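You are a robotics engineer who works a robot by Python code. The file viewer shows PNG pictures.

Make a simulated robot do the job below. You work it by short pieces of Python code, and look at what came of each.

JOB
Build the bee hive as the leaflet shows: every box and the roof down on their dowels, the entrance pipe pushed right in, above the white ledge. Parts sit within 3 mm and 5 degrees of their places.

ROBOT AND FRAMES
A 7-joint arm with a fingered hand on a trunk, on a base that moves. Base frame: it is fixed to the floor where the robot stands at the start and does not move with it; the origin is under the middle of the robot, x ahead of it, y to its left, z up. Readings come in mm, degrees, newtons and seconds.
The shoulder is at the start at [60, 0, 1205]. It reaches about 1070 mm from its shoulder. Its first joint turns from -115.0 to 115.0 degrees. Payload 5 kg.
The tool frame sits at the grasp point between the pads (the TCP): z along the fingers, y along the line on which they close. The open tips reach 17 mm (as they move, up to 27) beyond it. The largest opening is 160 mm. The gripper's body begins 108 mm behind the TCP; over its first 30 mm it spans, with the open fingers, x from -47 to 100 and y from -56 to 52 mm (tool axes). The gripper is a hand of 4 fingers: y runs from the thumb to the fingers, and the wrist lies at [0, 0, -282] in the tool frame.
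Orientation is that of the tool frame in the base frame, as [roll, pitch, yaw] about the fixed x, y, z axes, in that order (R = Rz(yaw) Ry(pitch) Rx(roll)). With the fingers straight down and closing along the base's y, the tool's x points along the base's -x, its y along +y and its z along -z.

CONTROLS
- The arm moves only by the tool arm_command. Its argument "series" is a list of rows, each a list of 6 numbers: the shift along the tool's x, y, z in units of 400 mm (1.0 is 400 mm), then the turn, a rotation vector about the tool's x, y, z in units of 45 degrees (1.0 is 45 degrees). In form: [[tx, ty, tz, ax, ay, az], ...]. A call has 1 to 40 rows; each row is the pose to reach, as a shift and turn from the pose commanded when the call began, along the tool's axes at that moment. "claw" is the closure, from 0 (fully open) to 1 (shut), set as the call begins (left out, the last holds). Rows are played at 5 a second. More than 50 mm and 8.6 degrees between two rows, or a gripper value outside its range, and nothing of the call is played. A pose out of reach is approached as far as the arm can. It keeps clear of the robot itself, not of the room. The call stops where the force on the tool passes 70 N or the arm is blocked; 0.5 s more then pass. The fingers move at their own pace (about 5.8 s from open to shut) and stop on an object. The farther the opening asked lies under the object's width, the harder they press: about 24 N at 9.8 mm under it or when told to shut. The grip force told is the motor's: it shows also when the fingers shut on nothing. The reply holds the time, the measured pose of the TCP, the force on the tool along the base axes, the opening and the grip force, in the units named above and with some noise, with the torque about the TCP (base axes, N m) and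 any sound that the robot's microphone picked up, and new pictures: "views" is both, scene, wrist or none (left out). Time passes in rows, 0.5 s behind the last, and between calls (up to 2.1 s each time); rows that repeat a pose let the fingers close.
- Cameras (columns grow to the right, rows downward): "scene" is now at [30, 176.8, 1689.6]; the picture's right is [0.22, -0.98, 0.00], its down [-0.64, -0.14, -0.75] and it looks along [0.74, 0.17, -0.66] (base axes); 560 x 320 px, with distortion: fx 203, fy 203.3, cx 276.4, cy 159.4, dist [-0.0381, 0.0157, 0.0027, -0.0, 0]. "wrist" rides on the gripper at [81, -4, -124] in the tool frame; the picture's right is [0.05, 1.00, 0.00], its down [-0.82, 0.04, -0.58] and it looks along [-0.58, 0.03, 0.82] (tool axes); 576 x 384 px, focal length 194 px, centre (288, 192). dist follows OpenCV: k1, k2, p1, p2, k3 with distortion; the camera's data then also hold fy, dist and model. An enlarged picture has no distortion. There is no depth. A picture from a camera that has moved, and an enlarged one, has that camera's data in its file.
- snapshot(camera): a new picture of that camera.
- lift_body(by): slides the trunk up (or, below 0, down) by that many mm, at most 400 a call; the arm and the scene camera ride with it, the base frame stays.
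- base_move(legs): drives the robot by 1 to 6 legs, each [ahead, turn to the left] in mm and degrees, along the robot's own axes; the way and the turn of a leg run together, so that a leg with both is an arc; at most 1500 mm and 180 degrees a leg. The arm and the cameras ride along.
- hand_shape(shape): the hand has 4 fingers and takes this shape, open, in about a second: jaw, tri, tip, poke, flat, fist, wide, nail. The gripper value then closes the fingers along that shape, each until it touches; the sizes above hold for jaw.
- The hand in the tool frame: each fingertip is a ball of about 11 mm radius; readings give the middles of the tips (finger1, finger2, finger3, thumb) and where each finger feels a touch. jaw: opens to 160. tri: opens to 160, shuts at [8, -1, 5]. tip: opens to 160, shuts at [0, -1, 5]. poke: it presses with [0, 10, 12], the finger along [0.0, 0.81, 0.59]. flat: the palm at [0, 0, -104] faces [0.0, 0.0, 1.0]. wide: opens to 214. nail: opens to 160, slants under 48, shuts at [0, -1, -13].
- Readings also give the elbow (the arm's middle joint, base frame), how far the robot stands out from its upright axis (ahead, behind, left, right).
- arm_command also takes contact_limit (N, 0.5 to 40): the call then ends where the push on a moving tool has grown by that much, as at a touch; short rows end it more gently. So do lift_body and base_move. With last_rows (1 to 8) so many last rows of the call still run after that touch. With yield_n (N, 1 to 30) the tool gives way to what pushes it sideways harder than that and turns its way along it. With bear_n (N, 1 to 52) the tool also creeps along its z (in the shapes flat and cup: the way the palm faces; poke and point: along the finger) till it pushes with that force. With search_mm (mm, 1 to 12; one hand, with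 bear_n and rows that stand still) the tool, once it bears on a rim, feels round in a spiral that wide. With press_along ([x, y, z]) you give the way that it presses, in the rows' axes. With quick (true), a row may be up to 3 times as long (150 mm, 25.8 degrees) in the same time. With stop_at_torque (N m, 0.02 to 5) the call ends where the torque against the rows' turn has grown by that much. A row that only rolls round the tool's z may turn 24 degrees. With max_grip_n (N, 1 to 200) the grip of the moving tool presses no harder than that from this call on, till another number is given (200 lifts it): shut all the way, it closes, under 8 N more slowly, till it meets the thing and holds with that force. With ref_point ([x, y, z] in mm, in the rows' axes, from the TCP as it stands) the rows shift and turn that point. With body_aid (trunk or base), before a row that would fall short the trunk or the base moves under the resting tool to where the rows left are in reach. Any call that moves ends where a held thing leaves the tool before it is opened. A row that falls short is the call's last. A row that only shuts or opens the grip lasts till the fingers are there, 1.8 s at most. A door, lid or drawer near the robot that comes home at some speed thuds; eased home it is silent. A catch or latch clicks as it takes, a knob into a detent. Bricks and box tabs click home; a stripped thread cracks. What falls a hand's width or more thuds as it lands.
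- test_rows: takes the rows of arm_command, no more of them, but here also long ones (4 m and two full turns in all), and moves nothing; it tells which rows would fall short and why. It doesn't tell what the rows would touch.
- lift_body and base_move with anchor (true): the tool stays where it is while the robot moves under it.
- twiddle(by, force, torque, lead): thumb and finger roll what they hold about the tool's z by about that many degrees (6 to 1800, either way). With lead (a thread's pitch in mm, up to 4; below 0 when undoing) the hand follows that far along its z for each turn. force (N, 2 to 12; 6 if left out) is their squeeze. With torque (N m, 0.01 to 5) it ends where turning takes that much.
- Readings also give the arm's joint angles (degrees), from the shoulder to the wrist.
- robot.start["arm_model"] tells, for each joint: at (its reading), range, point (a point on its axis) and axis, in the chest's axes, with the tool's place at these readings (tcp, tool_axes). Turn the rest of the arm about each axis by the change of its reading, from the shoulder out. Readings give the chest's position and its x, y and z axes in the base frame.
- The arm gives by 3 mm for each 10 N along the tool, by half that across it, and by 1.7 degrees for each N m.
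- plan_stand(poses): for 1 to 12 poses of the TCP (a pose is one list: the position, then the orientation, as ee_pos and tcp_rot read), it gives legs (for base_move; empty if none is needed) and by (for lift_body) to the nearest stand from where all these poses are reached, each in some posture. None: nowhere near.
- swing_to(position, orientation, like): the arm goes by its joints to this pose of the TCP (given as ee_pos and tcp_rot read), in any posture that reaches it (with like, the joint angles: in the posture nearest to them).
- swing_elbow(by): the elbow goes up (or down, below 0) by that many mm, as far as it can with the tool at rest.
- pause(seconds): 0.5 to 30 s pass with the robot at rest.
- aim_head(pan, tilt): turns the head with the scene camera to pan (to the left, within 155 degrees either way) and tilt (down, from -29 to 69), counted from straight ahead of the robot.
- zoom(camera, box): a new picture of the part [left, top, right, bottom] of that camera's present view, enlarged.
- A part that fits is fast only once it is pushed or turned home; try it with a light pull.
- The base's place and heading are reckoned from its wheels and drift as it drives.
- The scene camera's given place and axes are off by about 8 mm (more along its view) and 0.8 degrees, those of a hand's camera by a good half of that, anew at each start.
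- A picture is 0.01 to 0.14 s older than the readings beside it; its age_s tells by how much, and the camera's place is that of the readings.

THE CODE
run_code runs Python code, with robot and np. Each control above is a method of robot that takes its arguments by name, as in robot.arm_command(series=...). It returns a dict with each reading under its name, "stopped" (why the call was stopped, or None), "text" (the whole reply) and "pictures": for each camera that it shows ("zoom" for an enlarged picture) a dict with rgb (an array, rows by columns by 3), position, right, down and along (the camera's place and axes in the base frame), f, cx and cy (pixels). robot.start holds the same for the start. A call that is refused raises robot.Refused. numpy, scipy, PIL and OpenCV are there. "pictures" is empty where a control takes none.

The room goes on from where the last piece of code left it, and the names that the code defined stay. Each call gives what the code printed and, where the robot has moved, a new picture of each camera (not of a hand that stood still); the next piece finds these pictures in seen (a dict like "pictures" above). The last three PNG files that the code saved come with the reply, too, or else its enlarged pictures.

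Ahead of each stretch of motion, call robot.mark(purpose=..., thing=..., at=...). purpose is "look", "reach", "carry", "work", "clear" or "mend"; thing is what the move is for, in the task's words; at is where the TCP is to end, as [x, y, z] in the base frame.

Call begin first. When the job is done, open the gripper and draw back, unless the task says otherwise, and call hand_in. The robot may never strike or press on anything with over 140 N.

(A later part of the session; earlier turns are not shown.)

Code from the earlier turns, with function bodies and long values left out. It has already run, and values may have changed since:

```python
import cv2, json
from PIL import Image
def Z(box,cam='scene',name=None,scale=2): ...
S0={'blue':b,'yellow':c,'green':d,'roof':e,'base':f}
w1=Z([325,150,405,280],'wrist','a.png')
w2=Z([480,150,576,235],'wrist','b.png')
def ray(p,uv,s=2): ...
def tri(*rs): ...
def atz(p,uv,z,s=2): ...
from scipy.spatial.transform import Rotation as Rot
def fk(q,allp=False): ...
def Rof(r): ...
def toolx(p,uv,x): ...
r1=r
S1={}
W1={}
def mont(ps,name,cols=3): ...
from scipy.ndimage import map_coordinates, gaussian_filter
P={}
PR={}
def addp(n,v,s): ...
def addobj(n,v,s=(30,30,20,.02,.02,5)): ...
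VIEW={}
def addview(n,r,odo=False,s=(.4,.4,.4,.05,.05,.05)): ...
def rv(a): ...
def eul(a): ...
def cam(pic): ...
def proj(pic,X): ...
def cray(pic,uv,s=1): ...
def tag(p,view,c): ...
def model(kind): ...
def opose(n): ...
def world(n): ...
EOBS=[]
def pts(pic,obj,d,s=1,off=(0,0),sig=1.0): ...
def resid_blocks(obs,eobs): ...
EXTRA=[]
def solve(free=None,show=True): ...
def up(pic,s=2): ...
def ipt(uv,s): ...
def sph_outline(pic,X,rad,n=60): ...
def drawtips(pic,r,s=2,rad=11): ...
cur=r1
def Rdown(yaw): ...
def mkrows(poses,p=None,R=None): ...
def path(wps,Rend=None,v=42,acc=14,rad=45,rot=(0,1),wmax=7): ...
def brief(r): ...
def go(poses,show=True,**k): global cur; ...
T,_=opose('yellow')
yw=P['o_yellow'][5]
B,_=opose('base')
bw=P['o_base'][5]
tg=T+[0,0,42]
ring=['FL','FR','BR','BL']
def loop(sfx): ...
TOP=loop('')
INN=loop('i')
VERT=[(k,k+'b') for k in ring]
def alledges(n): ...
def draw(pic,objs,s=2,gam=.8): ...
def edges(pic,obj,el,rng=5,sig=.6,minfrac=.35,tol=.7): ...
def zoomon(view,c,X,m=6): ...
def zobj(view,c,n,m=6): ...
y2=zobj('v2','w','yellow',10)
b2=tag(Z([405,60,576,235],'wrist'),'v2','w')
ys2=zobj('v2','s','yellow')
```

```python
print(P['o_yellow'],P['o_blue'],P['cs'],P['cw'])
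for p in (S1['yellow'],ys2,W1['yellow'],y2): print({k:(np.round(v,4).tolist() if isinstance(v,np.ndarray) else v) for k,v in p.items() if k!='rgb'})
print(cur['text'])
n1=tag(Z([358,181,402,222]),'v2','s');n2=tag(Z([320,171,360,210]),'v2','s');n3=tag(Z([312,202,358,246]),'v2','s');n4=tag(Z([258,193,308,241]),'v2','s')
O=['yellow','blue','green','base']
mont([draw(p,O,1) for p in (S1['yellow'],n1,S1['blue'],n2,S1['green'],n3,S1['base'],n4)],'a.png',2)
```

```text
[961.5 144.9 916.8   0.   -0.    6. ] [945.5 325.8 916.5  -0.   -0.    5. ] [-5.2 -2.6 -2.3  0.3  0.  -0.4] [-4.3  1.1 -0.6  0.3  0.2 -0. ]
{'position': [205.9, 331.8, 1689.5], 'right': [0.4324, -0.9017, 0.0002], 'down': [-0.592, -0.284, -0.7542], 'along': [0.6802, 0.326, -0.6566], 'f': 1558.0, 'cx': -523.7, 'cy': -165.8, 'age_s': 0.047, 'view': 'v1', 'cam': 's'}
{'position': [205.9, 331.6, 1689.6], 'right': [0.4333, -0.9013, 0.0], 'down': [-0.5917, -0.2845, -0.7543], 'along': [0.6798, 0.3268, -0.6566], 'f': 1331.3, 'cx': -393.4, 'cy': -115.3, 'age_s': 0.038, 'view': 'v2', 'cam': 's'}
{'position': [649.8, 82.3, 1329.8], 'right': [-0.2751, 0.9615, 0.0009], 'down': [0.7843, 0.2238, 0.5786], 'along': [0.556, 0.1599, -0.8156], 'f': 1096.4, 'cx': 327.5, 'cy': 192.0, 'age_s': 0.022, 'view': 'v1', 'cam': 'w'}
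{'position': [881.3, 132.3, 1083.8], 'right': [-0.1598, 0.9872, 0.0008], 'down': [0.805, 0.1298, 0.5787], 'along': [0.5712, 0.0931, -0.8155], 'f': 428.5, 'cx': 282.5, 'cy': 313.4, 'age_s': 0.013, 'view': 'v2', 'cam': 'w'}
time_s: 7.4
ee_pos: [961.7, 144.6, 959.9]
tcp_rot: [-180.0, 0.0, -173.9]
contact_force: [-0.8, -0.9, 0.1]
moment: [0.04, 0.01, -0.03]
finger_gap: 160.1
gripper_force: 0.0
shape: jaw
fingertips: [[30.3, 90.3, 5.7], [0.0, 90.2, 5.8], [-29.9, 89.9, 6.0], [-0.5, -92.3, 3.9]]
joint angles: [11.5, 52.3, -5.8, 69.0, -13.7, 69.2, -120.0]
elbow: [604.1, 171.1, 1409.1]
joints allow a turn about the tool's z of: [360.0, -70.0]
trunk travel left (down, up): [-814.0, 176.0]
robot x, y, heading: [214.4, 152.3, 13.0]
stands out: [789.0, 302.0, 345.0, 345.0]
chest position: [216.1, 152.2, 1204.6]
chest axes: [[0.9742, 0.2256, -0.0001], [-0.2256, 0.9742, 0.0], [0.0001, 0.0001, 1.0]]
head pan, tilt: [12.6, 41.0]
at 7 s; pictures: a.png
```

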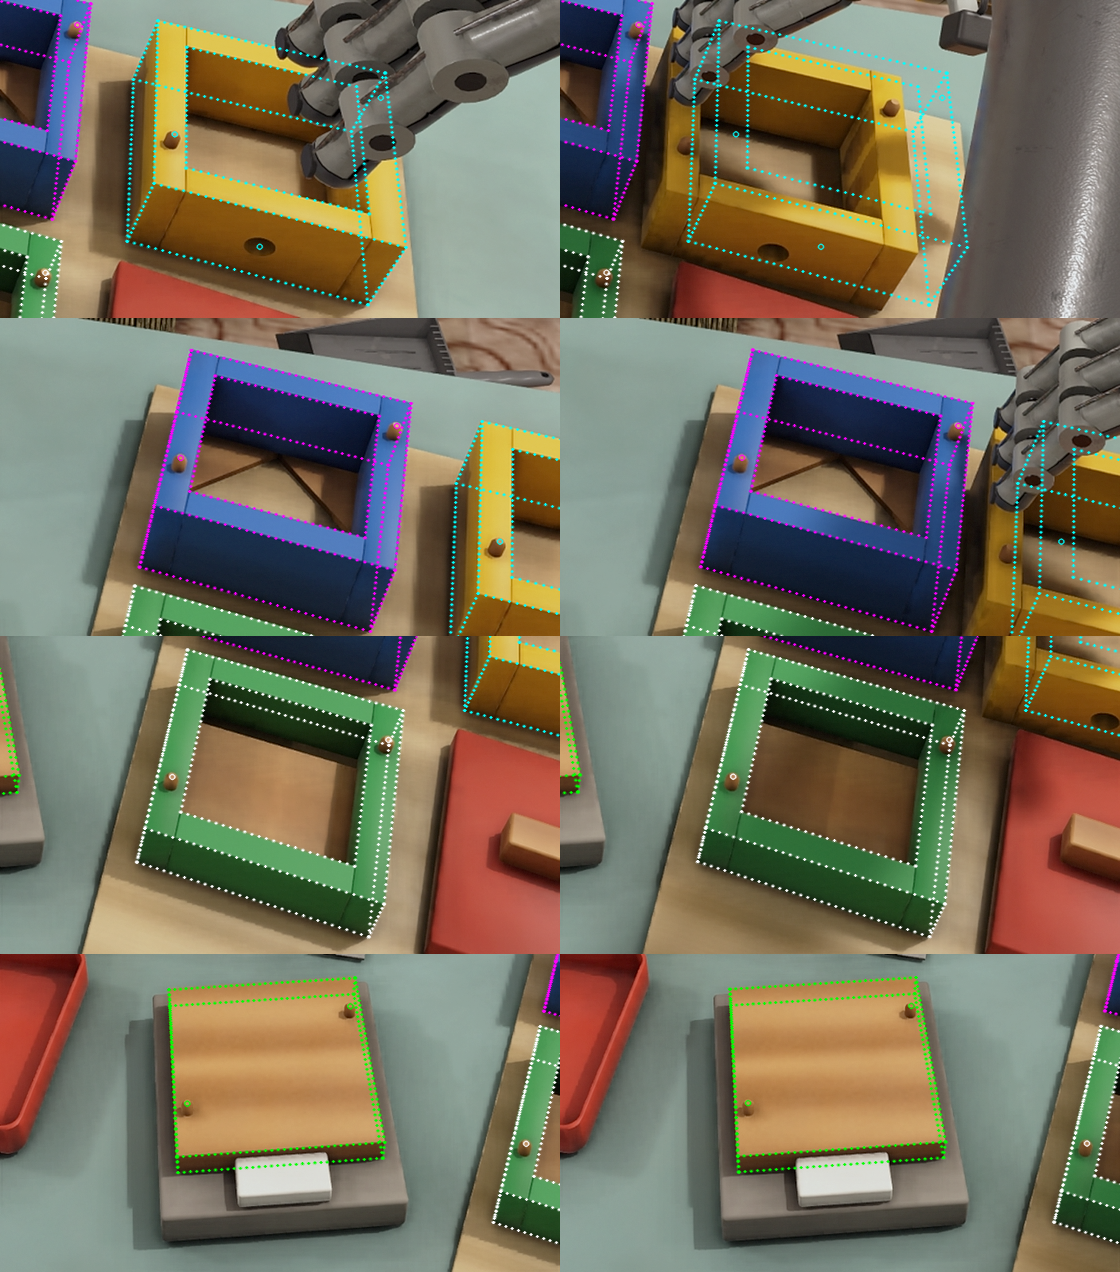

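```python
y2b=tag(Z([222,22,450,215],'wrist'),'v2','w')
addobj('yellow.2',P['o_yellow']+[-12,22,0,0,0,0],(30,30,5,.02,.02,5))
EXTRA.append(lambda:(P['o_yellow.2'][2]-P['o_yellow'][2])/0.1)
pts(y2,'yellow.2',dict(BR=(284,504),FRi=(330,60),FLi=(800,87),BLi=(672,473),BRi=(345,461),dL=(840,179),dR=(301,433)),1.5)
pts(ys2,'yellow.2',dict(FR=(541,938),BR=(518,715),FLb=(186,932),FRb=(493,1011),hole=(354,938)),1.5,off=(0,576))
solve(['o_yellow.2'])
print(edges(y2b,'yellow.2',TOP+INN));print(edges(b2,'blue',[('FL','FR'),('FR','BR'),('FLi','FRi'),('FRi','BRi')],rng=7))
for n in('yellow','blue','green'):
    for pic in(S0[n],S1[n],W1[n]): edges(pic,n,TOP+INN,rng=3)
for pic in(S0['base'],S1['base'],W1['base'],w2,n4): edges(pic,'base',TOP,rng=3)
edges(n1,'yellow.2',TOP+INN,rng=3);edges(n2,'blue',TOP+INN,rng=3);edges(n3,'green',TOP+INN,rng=3)
solve()
mont([draw(y2b,['yellow.2'],1.5),draw(b2,['blue'],1.5),draw(n1,['yellow.2'],1.5),draw(n4,['base'],1.5)],'a.png',2)
```

```text
cost 187.8 n 29
o_yellow.2 [943.37, 171.29, 916.93, 0.0, -0.0, 6.91] +- [0.24, 0.21, 0.1, 0.02, 0.02, 0.16]
[('FRi', 'BRi'), ('BRi', 'BLi')]
[]
cost 230.8 n 547
cs [2.29, -8.35, -10.68, 0.24, -0.04, -0.32] +- [2.75, 2.02, 2.63, 0.05, 0.05, 0.15]
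cw [-4.33, 1.24, 1.02, 0.18, 0.1, -0.13] +- [1.87, 0.98, 2.09, 0.06, 0.06, 0.15]
odo [-2.34, -1.17, 0.49] +- [1.16, 1.38, 0.05]
fs [0.0] +- [0.0]
fw [0.0] +- [0.0]
W [135.6] +- [0.34]
t [17.61] +- [0.06]
Hy [58.17] +- [0.32]
Hb [58.09] +- [0.34]
Hg [38.04] +- [0.33]
H0 [18.76] +- [0.4]
dw [35.05, 59.14, 9.78] +- [0.18, 0.19, 0.19]
hz [26.52] +- [0.44]
Wr [150.73] +- [0.57]
Hr [15.35] +- [0.86]
hd [89.27, 20.52, 21.99] +- [0.68, 0.68, 0.91]
pp [21.83, 28.0, 24.0, 8.0] +- [0.25, 0.21, 4.0, 1.0]
o_base [713.1, 538.71, 906.49, 0.0, -0.0, 29.65] +- [2.46, 1.59, 2.23, 0.02, 0.02, 0.16]
o_yellow [956.42, 145.22, 924.16, 0.0, 0.0, 6.13] +- [1.97, 1.17, 2.17, 0.02, 0.02, 0.16]
o_blue [940.28, 322.73, 924.06, 0.0, -0.0, 5.04] +- [2.16, 1.27, 2.19, 0.02, 0.02, 0.16]
o_green [760.76, 306.75, 904.18, 0.0, 0.0, 5.07] +- [2.11, 1.22, 2.21, 0.02, 0.02, 0.16]
o_roof [780.66, 130.8, 881.38, -0.0, 0.0, 2.5] +- [1.96, 1.12, 2.35, 0.02, 0.02, 0.21]
o_pipe [652.16, 111.78, 876.62, -0.0, -0.0, 5.49] +- [1.95, 1.18, 2.24, 0.02, 0.02, 0.4]
o_yellow.2 [940.47, 170.69, 924.17, -0.0, -0.0, 6.46] +- [1.97, 1.14, 2.16, 0.02, 0.02, 0.17]
at 7 s; pictures: a.png
```

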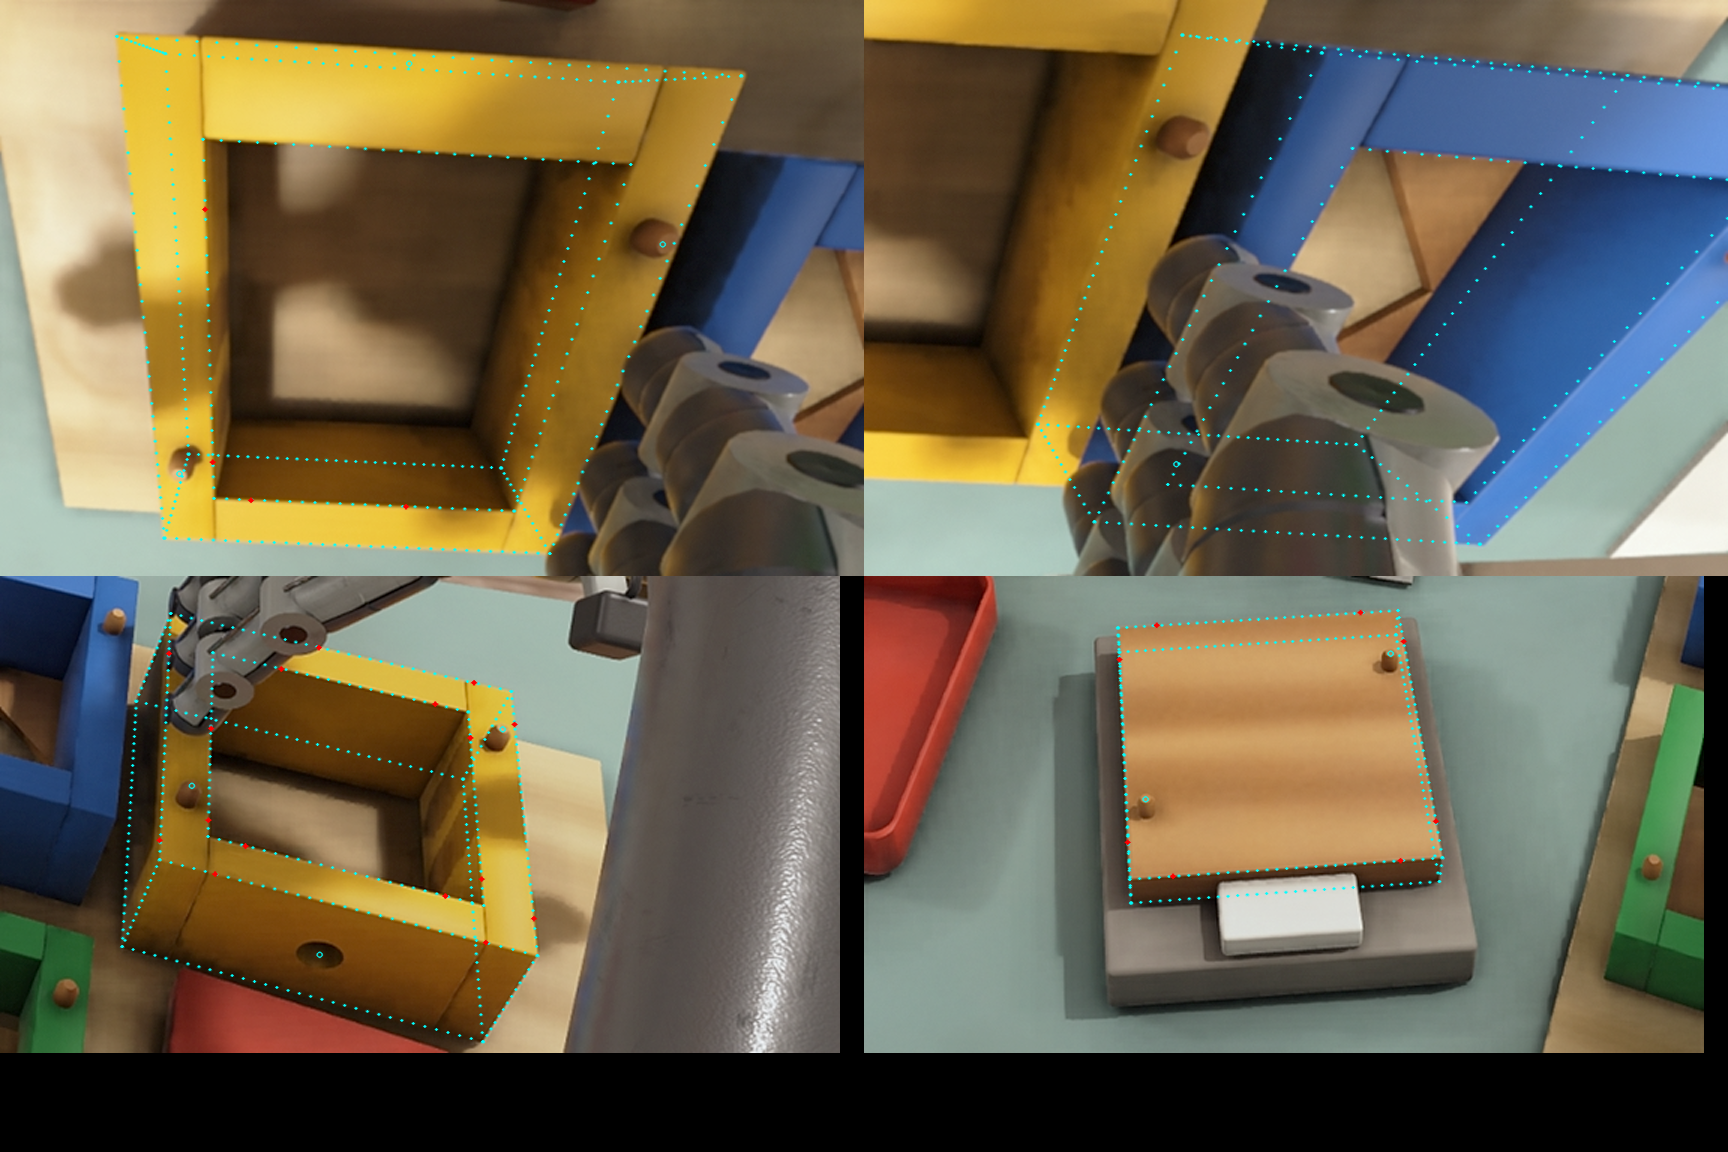

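```python
print(edges(y2b,'yellow.2',TOP+INN,rng=4));print(edges(b2,'blue',[('FL','FR'),('FLi','FRi'),('BL','FL')],rng=4))
solve(show=['cw','cs','W','t','o_yellow.2'])
T,_=opose('yellow.2');T=T.copy();yw=P['o_yellow.2'][5]
robot.mark(purpose='reach',thing='yellow box',at=(T+[0,0,-11]).tolist())
pp_=path([T+[8,-10,48],T+[0,0,36]],Rdown(yw-90),wmax=8)
print(robot.test_rows(series=mkrows(pp_+[(T+[0,0,-12],Rdown(yw-90)),(T+[0,0,90],Rdown(yw-90)),(P['o_base'][:3]+[0,0,110],Rdown(bw-90)),(P['o_base'][:3]+[0,0,45],Rdown(bw-90))]))['text'])
go(pp_);
addview('v3',cur)
y3=zobj('v3','w','yellow.2',10);ys3=zobj('v3','s','yellow.2')
mont([draw(y3,['yellow.2'],1.5),draw(ys3,['yellow.2','blue'],1.5)],'a.png',2)
```

```text
[('FL', 'FR'), ('FR', 'BR'), ('BR', 'BL'), ('BL', 'FL'), ('FLi', 'FRi'), ('FRi', 'BRi'), ('BRi', 'BLi'), ('BLi', 'FLi')]
[('FL', 'FR'), ('FLi', 'FRi'), ('BL', 'FL')]
cost 250.7 n 565
cs [3.67, -9.5, -11.8, 0.24, -0.05, -0.31] +- [2.72, 1.96, 2.59, 0.05, 0.05, 0.15]
cw [-4.47, 1.22, 1.29, 0.2, 0.06, -0.14] +- [1.87, 0.98, 2.09, 0.06, 0.06, 0.15]
W [135.26] +- [0.31]
t [17.61] +- [0.06]
o_yellow.2 [940.12, 170.56, 925.29, -0.0, 0.0, 6.47] +- [1.95, 1.13, 2.14, 0.02, 0.02, 0.17]
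every row is in reach
fingertips at the last pose, as now bent (base frame): [[778.0, 608.0, 947.0], [792.0, 582.0, 947.0], [807.0, 556.0, 947.0], [634.0, 493.0, 948.0]]
time_s: 10.7
ee_pos: [940.8, 171.3, 960.4]
tcp_rot: [179.9, 0.1, 96.4]
contact_force: [0.0, -0.1, 0.1]
moment: [-0.01, -0.01, 0.04]
finger_gap: 160.1
gripper_force: 0.1
shape: jaw
fingertips: [[30.3, 90.3, 5.7], [0.0, 90.2, 5.8], [-29.9, 89.9, 6.0], [-0.5, -92.3, 3.9]]
joint angles: [-3.5, 51.8, -26.7, 75.0, 5.3, 69.0, -39.3]
joints allow a turn about the tool's z of: [280.0, -160.0]
chest position: [215.5, 154.0, 1203.5]
at 11 s; pictures: scene, wrist, a.png
```

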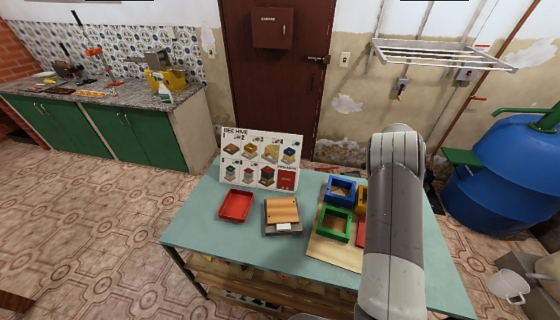

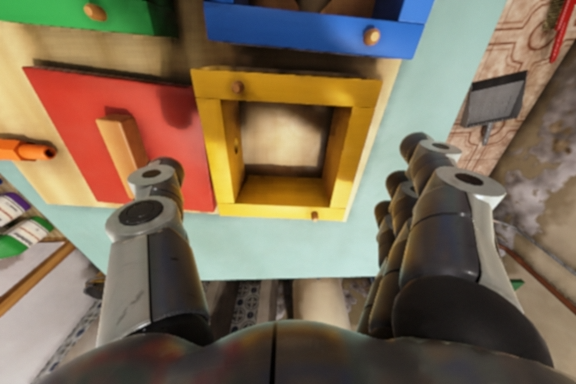

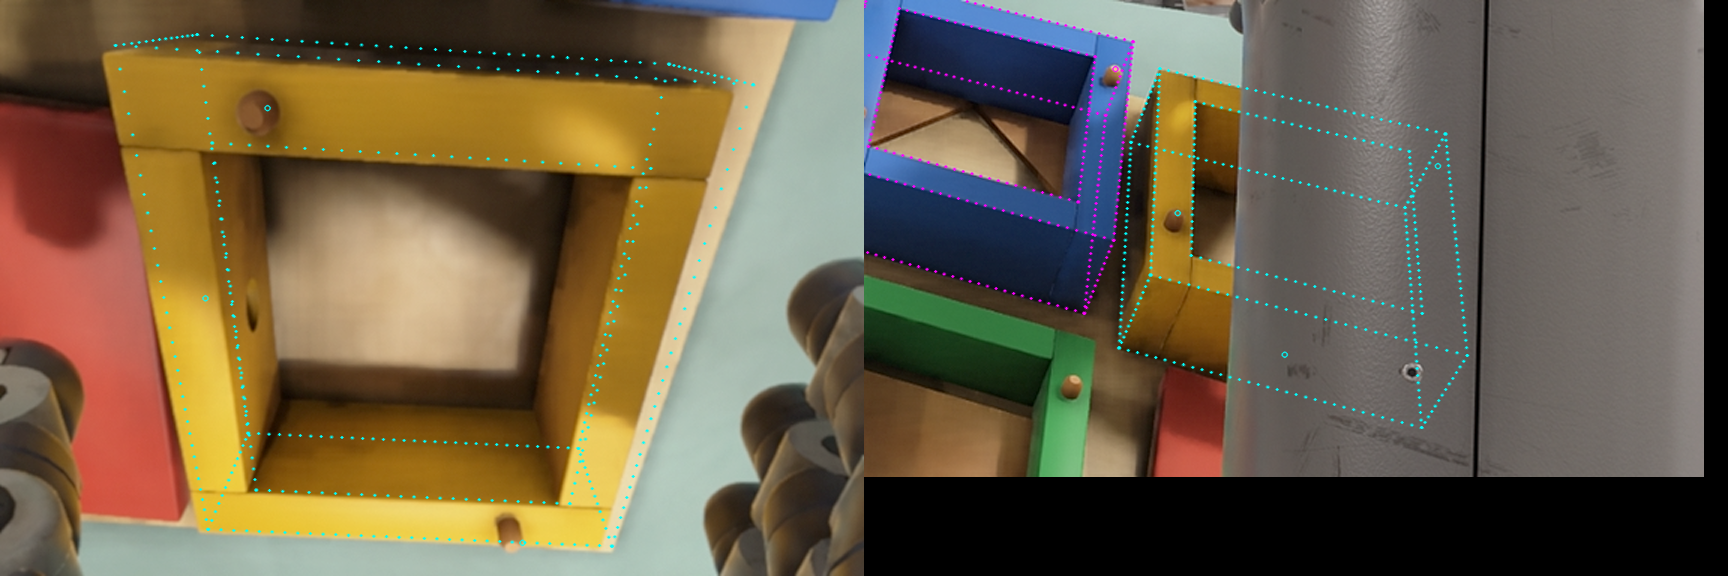

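```python
pts(y3,'yellow.2',dict(FL=(104,54),BL=(733,92),FR=(199,531),dL=(254,115),dR=(512,546)),1.5,sig=1.5)
solve(show=False)
print(edges(y3,'yellow.2',TOP+INN,rng=4))
b3=tag(Z([195,0,440,70],'wrist'),'v3','w');print(edges(b3,'blue',[('FR','BR'),('FRi','BRi'),('BR','BL'),('FL','FR')],rng=4))
edges(ys3,'blue',TOP+INN,rng=3)
solve()
ro3=tag(Z([0,55,225,220],'wrist'),'v3','w')
mont([draw(y3,['yellow.2'],1.5),draw(b3,['blue'],1.5),draw(ro3,['roof','pipe'],1.5)],'a.png',2)
```

```text
[('FL', 'FR'), ('FR', 'BR'), ('BR', 'BL'), ('BL', 'FL'), ('FLi', 'FRi'), ('FRi', 'BRi'), ('BRi', 'BLi'), ('BLi', 'FLi')]
[('FR', 'BR'), ('FRi', 'BRi'), ('BR', 'BL')]
cost 269.8 n 611
cs [0.88, -9.27, -11.71, 0.25, -0.05, -0.25] +- [1.89, 1.82, 2.56, 0.05, 0.05, 0.14]
cw [-2.13, 1.85, 1.26, 0.19, 0.08, -0.19] +- [0.48, 0.46, 2.09, 0.05, 0.06, 0.14]
odo [-1.49, -1.26, 0.48] +- [1.06, 1.21, 0.05]
fs [0.0] +- [0.0]
fw [0.0] +- [0.0]
W [135.32] +- [0.29]
t [17.65] +- [0.05]
Hy [57.99] +- [0.29]
Hb [57.94] +- [0.33]
Hg [37.9] +- [0.33]
H0 [18.67] +- [0.4]
dw [34.84, 58.92, 9.64] +- [0.16, 0.17, 0.19]
hz [26.44] +- [0.43]
Wr [150.33] +- [0.54]
Hr [15.28] +- [0.86]
hd [89.04, 20.47, 21.93] +- [0.67, 0.68, 0.91]
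pp [21.76, 27.92, 24.0, 8.0] +- [0.25, 0.2, 4.0, 1.0]
o_base [710.45, 537.76, 907.45, 0.0, -0.0, 29.72] +- [1.15, 1.07, 2.17, 0.02, 0.02, 0.15]
o_yellow [953.54, 145.53, 925.18, 0.0, -0.0, 6.19] +- [0.42, 0.4, 2.12, 0.02, 0.02, 0.15]
o_blue [937.2, 322.55, 925.14, 0.0, -0.0, 5.11] +- [0.64, 0.55, 2.13, 0.02, 0.02, 0.14]
o_green [758.19, 306.41, 905.24, 0.0, 0.0, 5.14] +- [0.69, 0.63, 2.15, 0.02, 0.02, 0.15]
o_roof [778.22, 130.94, 882.52, -0.0, 0.0, 2.57] +- [0.61, 0.52, 2.29, 0.02, 0.02, 0.2]
o_pipe [650.1, 111.83, 877.78, -0.0, -0.0, 5.56] +- [0.65, 0.72, 2.17, 0.02, 0.02, 0.4]
o_yellow.2 [937.53, 170.99, 925.2, -0.0, 0.0, 6.52] +- [0.4, 0.39, 2.12, 0.02, 0.02, 0.15]
at 11 s; pictures: a.png
```

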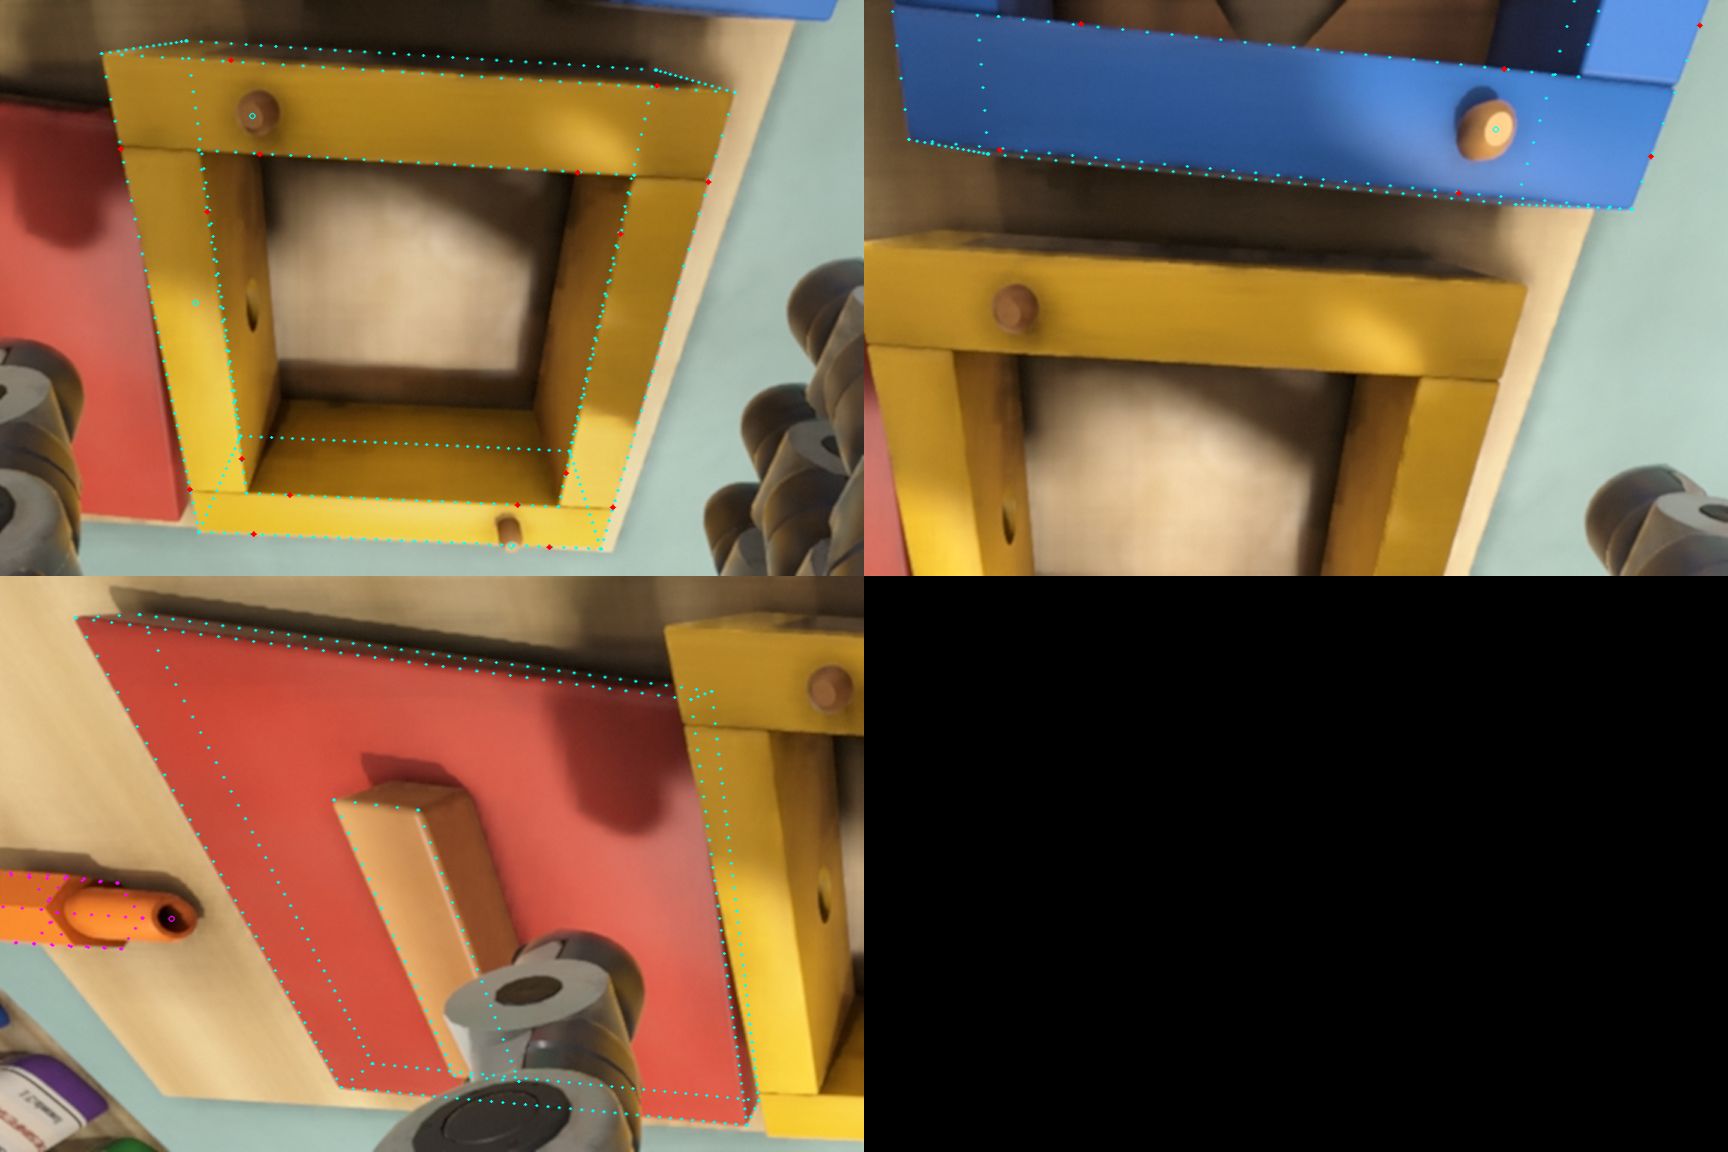

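```python
T=P['o_yellow.2'][:3].copy();yw=P['o_yellow.2'][5]
robot.mark(purpose='reach',thing='yellow box',at=(T+[0,0,-12]).tolist())
go(path([T+[0,0,15],T+[0,0,-12]],Rdown(yw-90),v=20,acc=10),show=False)
print(cur['ee_pos'],cur['contact_force'],cur['stopped'])
def hold(n=1,show=True,**k):
    global cur
    cur=robot.arm_command(series=[[0]*6]*n,**k)
    if show: brief(cur)
hold(1,claw=0.25)
addview('v4',cur)
y4=zobj('v4','w','yellow.2',10)
Image.fromarray(draw(y4,['yellow.2'],2)).save('a.png')
```

```text
[938.2, 169.5, 913.5] [0.4, 0.8, -0.5] None
time_s: 13.2
ee_pos: [937.1, 169.3, 913.4]
tcp_rot: [-180.0, 0.1, 96.5]
contact_force: [0.2, 0.3, 1.0]
mean force: [-0.19, 0.06, 0.22]
moment: [0.0, 0.02, 0.0]
finger_gap: 133.6
gripper_force: 24.1
shape: jaw
fingertips: [[29.8, 75.9, 6.9], [-0.4, 75.6, 6.4], [-29.7, 75.6, 7.2], [0.1, -78.3, 5.6]]
touch: [[29.4, 66.9, 7.1], [-0.8, 67.5, 6.3], [-29.6, 67.9, 6.7], [0.9, -69.3, 3.1]]
joint angles: [-3.3, 55.4, -26.3, 76.2, 9.1, 63.9, -39.3]
joints allow a turn about the tool's z of: [260.0, -160.0]
chest position: [216.5, 153.6, 1205.3]
at 13 s; pictures: scene, wrist, a.png
```

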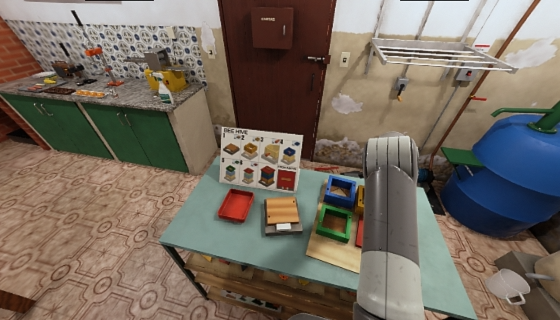

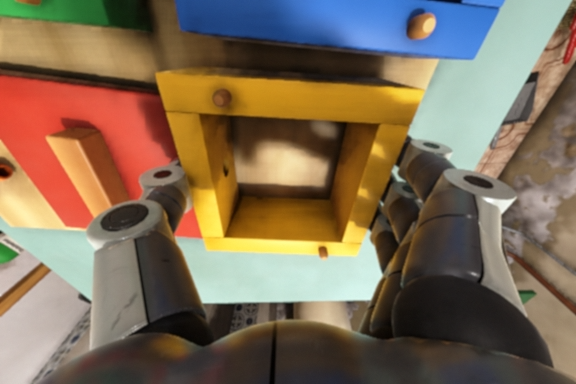

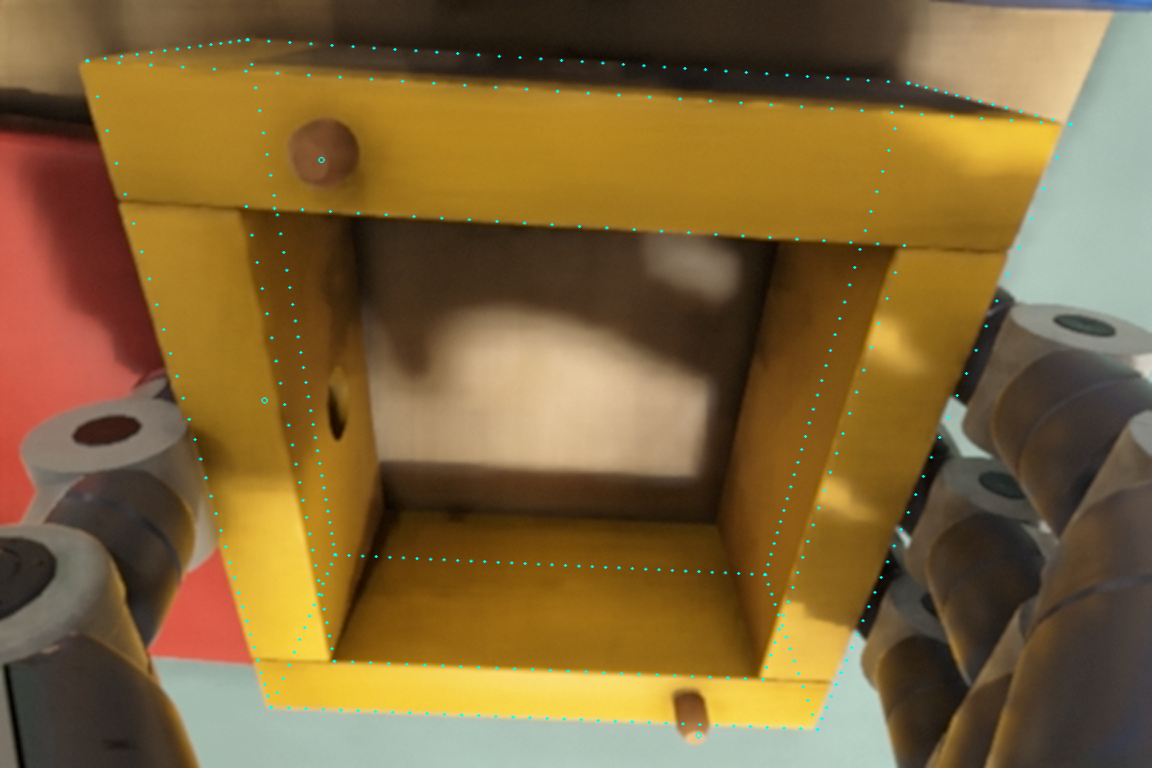

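```python
addobj('yellow.4',P['o_yellow.2'],(3,3,1,.5,.5,1))
edges(y4,'yellow.4',TOP+INN,rng=7);solve(['o_yellow.4']);print(len(edges(y4,'yellow.4',TOP+INN,rng=3)));solve(['o_yellow.4'])
def inhand(n,view):
    T,R=opose(n);V=VIEW[view];e=P['vw_'+view];return V['R'].T@(T-V['p']),V['R'].T@R
def toolfor(ih,T,R):
    Rt=R@ih[1].T;return T-Rt@ih[0],Rt
def predict(n,ih,view,s=(3,3,3,2,2,2)):
    V=VIEW[view];addobj(n,np.r_[V['p']+V['R']@ih[0],Rot.from_matrix(V['R']@ih[1]).as_euler('xyz',degrees=True)],s)
ih=inhand('yellow.4','v4');print(ih[0])
Bp,BR=opose('base');Bp=Bp.copy()
tp,tR=toolfor(ih,Bp+[0,0,P['Hy'][0]],BR);print(tp)
robot.mark(purpose='carry',thing='yellow box',at=tp.tolist())
c0=np.array(cur['ee_pos'])
go(path([c0+[0,-4,112],[775,395,1025],[tp[0],tp[1],1018],tp+[0,0,16]],Rdown(P['o_base'][5]-90),v=36,acc=10,rad=40,rot=(.2,.85)));
addview('v5',cur);predict('yellow.5',ih,'v5')
y5=zobj('v5','w','yellow.5',14);ys5=zoomon('v5','s',list(world('yellow.5').values())+list(world('base').values()),3)
mont([draw(y5,['yellow.5','base'],1.5),draw(ys5,['yellow.5','base'],1.5)],'a.png',2)
```

```text
cost 9.4 n 21
o_yellow.4 [936.35, 170.99, 925.44, 0.12, 0.02, 6.58] +- [0.14, 0.1, 0.13, 0.12, 0.21, 0.09]
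8
cost 8.6 n 21
o_yellow.4 [936.36, 170.99, 925.44, 0.11, 0.01, 6.6] +- [0.14, 0.1, 0.13, 0.13, 0.21, 0.09]
[  1.7  -0.5 -12. ]
[711.8 536.5 953.4]
time_s: 17.5
ee_pos: [711.4, 537.7, 971.7]
tcp_rot: [-179.9, -0.5, 119.7]
contact_force: [0.0, -0.4, -2.8]
moment: [0.05, 0.02, -0.03]
finger_gap: 132.8
gripper_force: 24.6
shape: jaw
fingertips: [[29.8, 75.9, 6.9], [-0.4, 75.6, 6.4], [-29.7, 75.6, 7.2], [0.1, -78.3, 5.6]]
touch: [[30.3, 67.4, 6.7], [0.2, 67.4, 6.7], [-29.9, 67.6, 7.1], [-0.1, -67.7, 1.8]]
joint angles: [-42.4, 37.9, -20.4, 97.1, 2.5, 56.2, -17.4]
joints allow a turn about the tool's z of: [260.0, -190.0]
chest position: [215.3, 151.4, 1206.1]
at 17 s; pictures: scene, wrist, a.png
```

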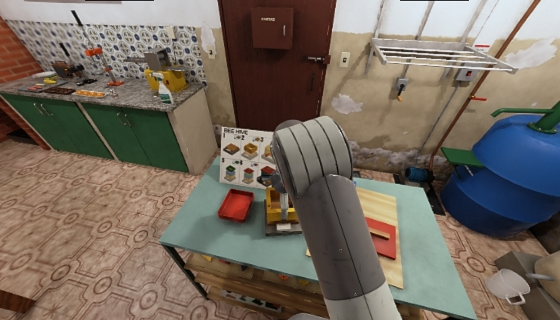

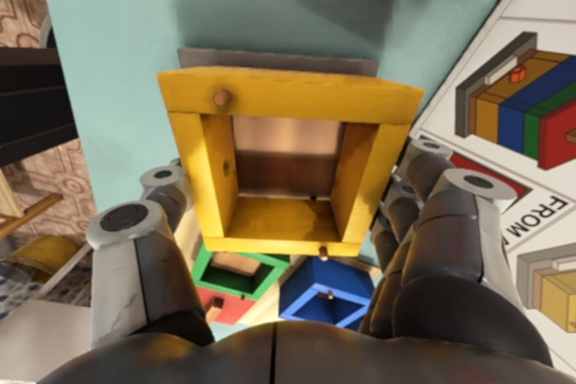

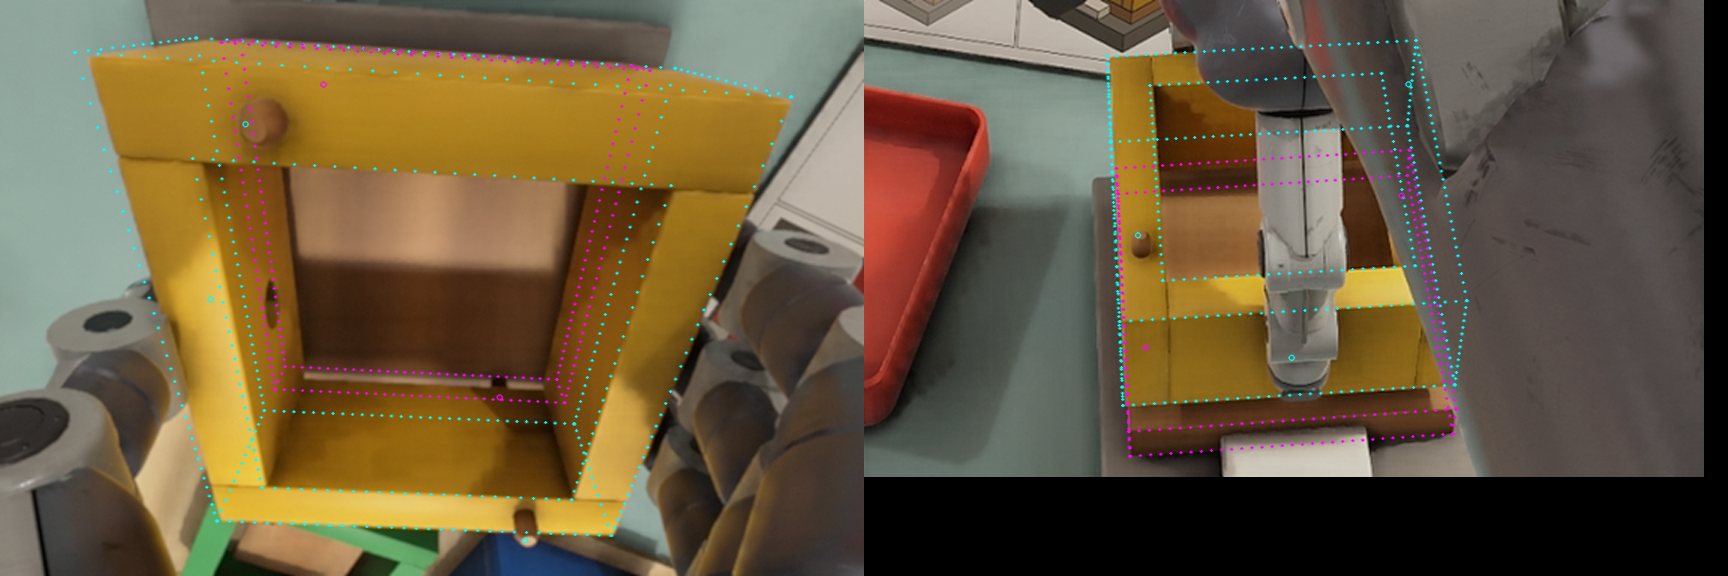

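```python
s=robot.snapshot(camera='wrist');print(s.keys(),s['text'])
for i in range(3):
    p=robot.snapshot(camera='wrist')['pictures']['wrist'];print(p['position'],np.round(p['along'],4).tolist())
p=y5;print(p['position'],np.round(p['along'],4).tolist())
def mount(p,V): return V['R'].T@(p['position']-V['p']),V['R'].T@np.array([p['right'],p['down'],p['along']]).T
for p in (w1,W1['base'],y2,y3,y4,y5):
    m=mount(p,VIEW[p['view']]);print(p['view'],m[0],np.round(Rot.from_matrix(m[1]).as_euler('xyz',degrees=True),2).tolist())
ys5b=tag(Z([262,205,304,240],name='a.png'),'v5','s')
y5b=tag(Z([225,170,345,215],'wrist',name='b.png'),'v5','w')
```

```text
dict_keys(['stopped', 'text', 'taken', 'pictures']) taken
[ 668.6  605.5 1095.9] [0.3062, -0.4799, -0.8221]
[ 668.6  605.5 1095.9] [0.3062, -0.4799, -0.8221]
[ 668.6  605.5 1095.9] [0.3062, -0.4799, -0.8221]
[ 668.6  605.5 1095.9] [0.3062, -0.4799, -0.8221]
v0 [  81.5   -4.9 -124.5] [-35.1, 0.1, 87.06]
v1 [  81.    -4.6 -124.4] [-35.35, 0.05, 87.03]
v2 [  81.3   -3.7 -123.9] [-35.36, 0.05, 86.91]
v3 [  81.6   -5.  -124. ] [-35.33, -0.16, 87.07]
v4 [  81.8   -4.4 -124.4] [-35.19, -0.17, 86.99]
v5 [  81.2   -3.8 -123.5] [-35.21, -0.02, 87.02]
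at 17 s; pictures: a.png, b.png
```

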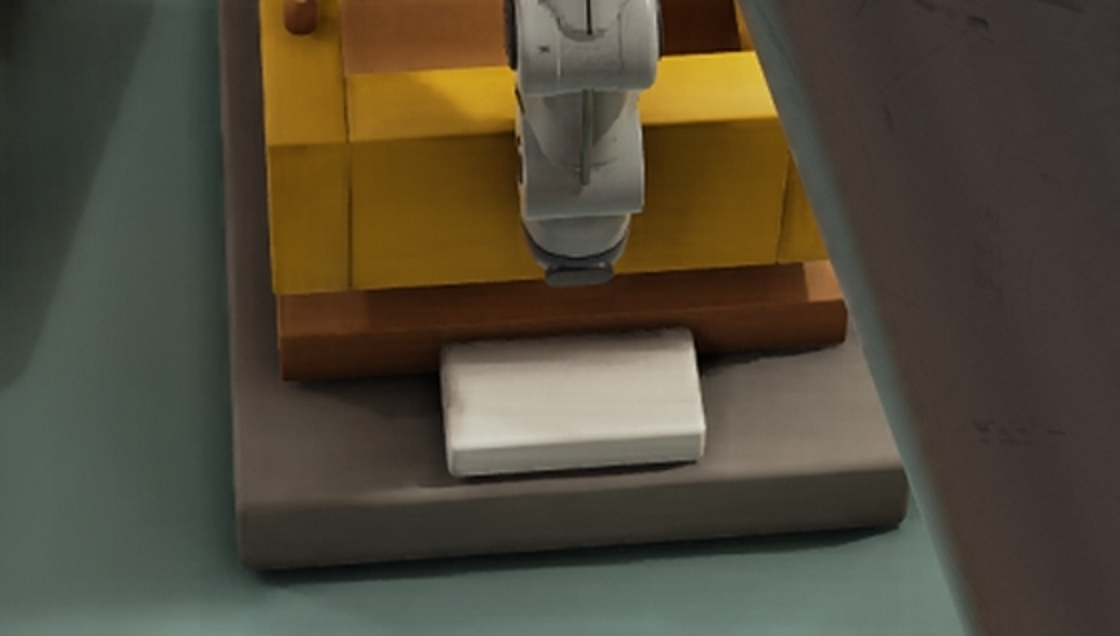

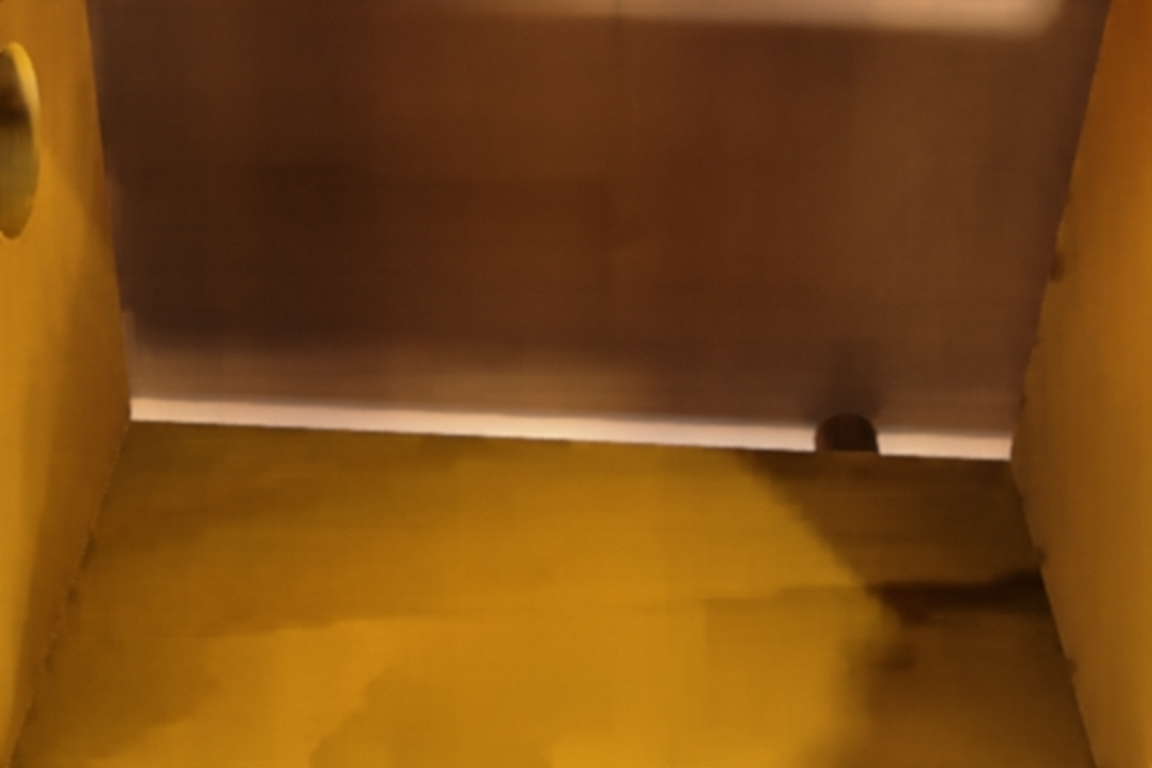

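```python
_model=model
def model(kind):
    M=_model(kind)
    if 'dL' in M: M['dL0']=M['dL'][:2]+[0];M['dR0']=M['dR'][:2]+[0]
    return M
pts(y5,'yellow.5',dict(FL=(90,58),BL=(793,102),FR=(219,522),BR=(613,536),dR=(528,541)),1.5,sig=1.5)
pts(y5b,'yellow.5',dict(FRib=(131,420),BRib=(1010,460)),2)
pts(ys5b,'yellow.5',dict(FL=(268,146),FLb=(274,294)),2)
pts(ys5b,'base',dict(FL=(279,335),FR=(848,299),FLb=(282,380)),2)
solve(['o_yellow.5'])
print(edges(y5,'yellow.5',TOP+INN,rng=3));print(edges(y5b,'yellow.5',loop('ib'),rng=4))
print(edges(ys5,'yellow.5',[('FL','FR'),('BL','FL'),('FLi','FRi'),('FLb','FRb'),('BLi','FLi')],rng=3))
print(edges(ys5b,'yellow.5',[('FL','FR'),('BL','FL'),('FLi','FRi'),('FLb','FRb'),('FL','FLb')],rng=3))
print(edges(ys5b,'base',[('FL','FR'),('FL','FLb'),('FR','FRb')],rng=3))
solve(show=['cw','cs','W','Hy','o_yellow.5','o_base','vw_v5','vs_v5'])
def rel(n,m):
    T,R=opose(n);T2,R2=opose(m);k=n.split('.')[0];H=P[{'yellow':'Hy','blue':'Hb','green':'Hg','roof':'Hr'}[k]][0];d=P['dw']
    print(n,'on',m,'rpy',np.round(Rot.from_matrix(R2.T@R).as_euler('xyz',degrees=True),2).tolist(),'holes minus dowels L,R:',[np.round(R2.T@(T+R@np.array([s*-d[0],s*d[1],-H])-T2)-[s*-d[0],s*d[1],0],2).tolist() for s in(1,-1)])
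rel('yellow.5','base')
print((proj(y5b,world('base')['dR0'])+.5)*2)
```

```text
cost 15.0 n 23
o_yellow.5 [711.52, 538.56, 982.29, 0.69, -0.12, 29.85] +- [0.24, 0.22, 0.32, 0.19, 0.2, 0.12]
[('FL', 'FR'), ('FR', 'BR'), ('BR', 'BL'), ('BL', 'FL'), ('FLi', 'FRi'), ('FRi', 'BRi'), ('BRi', 'BLi'), ('BLi', 'FLi')]
[('FLib', 'FRib'), ('FRib', 'BRib'), ('BRib', 'BLib')]
[('FL', 'FR'), ('BL', 'FL'), ('FLi', 'FRi'), ('FLb', 'FRb'), ('BLi', 'FLi')]
[('FL', 'FR'), ('BL', 'FL'), ('FLi', 'FRi'), ('FLb', 'FRb'), ('FL', 'FLb')]
[('FL', 'FR'), ('FL', 'FLb'), ('FR', 'FRb')]
cost 323.6 n 699
cs [1.13, -8.31, -11.63, 0.24, -0.05, -0.31] +- [1.37, 1.26, 1.48, 0.05, 0.05, 0.08]
cw [-2.22, 2.0, 1.33, 0.21, 0.08, -0.13] +- [0.45, 0.43, 0.93, 0.05, 0.05, 0.08]
W [135.39] +- [0.16]
Hy [58.69] +- [0.17]
o_base [710.95, 538.14, 907.06, 0.0, -0.0, 29.64] +- [0.64, 0.57, 1.03, 0.02, 0.02, 0.09]
vw_v5 [0.04, -0.1, 0.01, 0.01, -0.0, 0.01] +- [0.37, 0.38, 0.39, 0.05, 0.05, 0.05]
vs_v5 [0.02, -0.01, 0.06, -0.0, -0.01, 0.0] +- [0.28, 0.27, 0.29, 0.02, 0.02, 0.03]
o_yellow.5 [711.56, 538.67, 982.57, 0.58, 0.09, 29.6] +- [0.53, 0.53, 0.99, 0.1, 0.11, 0.1]
yellow.5 on base rpy [0.57, 0.09, -0.05] holes minus dowels L,R: [[0.75, 0.77, 17.47], [0.65, 0.72, 16.18]]
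[[845.5 438.3]]
at 17 s; pictures: none, as the robot has not moved
```

```python
ih=inhand('yellow.5','v5');Bp,BR=opose('base');Bp=Bp.copy()
tp,tR=toolfor(ih,Bp+[0,0,P['Hy'][0]],BR);print(tp)
robot.mark(purpose='carry',thing='yellow box',at=tp.tolist())
go([(tp+[0,0,h],tR) for h in (13,10.5,8.5,6.5,4.5,2.5,0.5,-1.5,-3.5)],contact_limit=12);
def check(kind,k,below,ih,m=14):
    v='v%d'%k;n='%s.%d'%(kind,k);addview(v,cur);predict(n,ih,v)
    pw=zobj(v,'w',n,m);ps=zoomon(v,'s',list(world(n).values())+list(world(below).values()),3)
    for rng in(12,6,3):
        edges(pw,n,TOP+INN,rng=rng);solve(['o_'+n],show=False)
    edges(ps,n,[('FL','FR'),('BL','FL'),('FLi','FRi'),('BLi','FLi')],rng=3);solve(['o_'+n,'vw_'+v,'vs_'+v],show=['o_'+n]);rel(n,below)
    mont([draw(pw,[n,below],1.5),draw(ps,[n,below],1.5)],'a.png',2);Image.fromarray(up(ps,2)).save('b.png')
    return n,v,pw,ps
n,v,pw,ps=check('yellow',6,'base',ih)
```

```text
[710.9 537.1 954.9]
time_s: 19.5
ee_pos: [712.3, 536.1, 955.2]
tcp_rot: [180.0, 0.2, 119.7]
contact_force: [1.2, 0.9, 7.3]
moment: [0.01, 0.03, -0.02]
finger_gap: 132.1
gripper_force: 24.1
shape: jaw
fingertips: [[30.1, 75.6, 7.3], [0.7, 75.2, 6.2], [-29.5, 75.1, 7.5], [-0.4, -79.1, 4.9]]
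touch: [[29.7, 66.8, 6.9], [0.0, 67.2, 6.8], [-29.9, 66.7, 6.6], [0.0, -69.8, -15.2]]
joint angles: [-42.6, 39.4, -20.2, 97.4, 3.0, 54.1, -16.4]
joints allow a turn about the tool's z of: [260.0, -190.0]
chest position: [215.0, 151.1, 1206.3]
cost 9.7 n 27
o_yellow.6 [711.32, 538.16, 967.24, -0.13, -0.08, 29.47] +- [0.37, 0.35, 0.4, 0.14, 0.22, 0.09]
yellow.6 on base rpy [-0.13, -0.08, -0.17] holes minus dowels L,R: [[0.6, -0.19, 1.31], [0.24, -0.4, 1.68]]
at 20 s; pictures: scene, wrist, a.png, b.png
```

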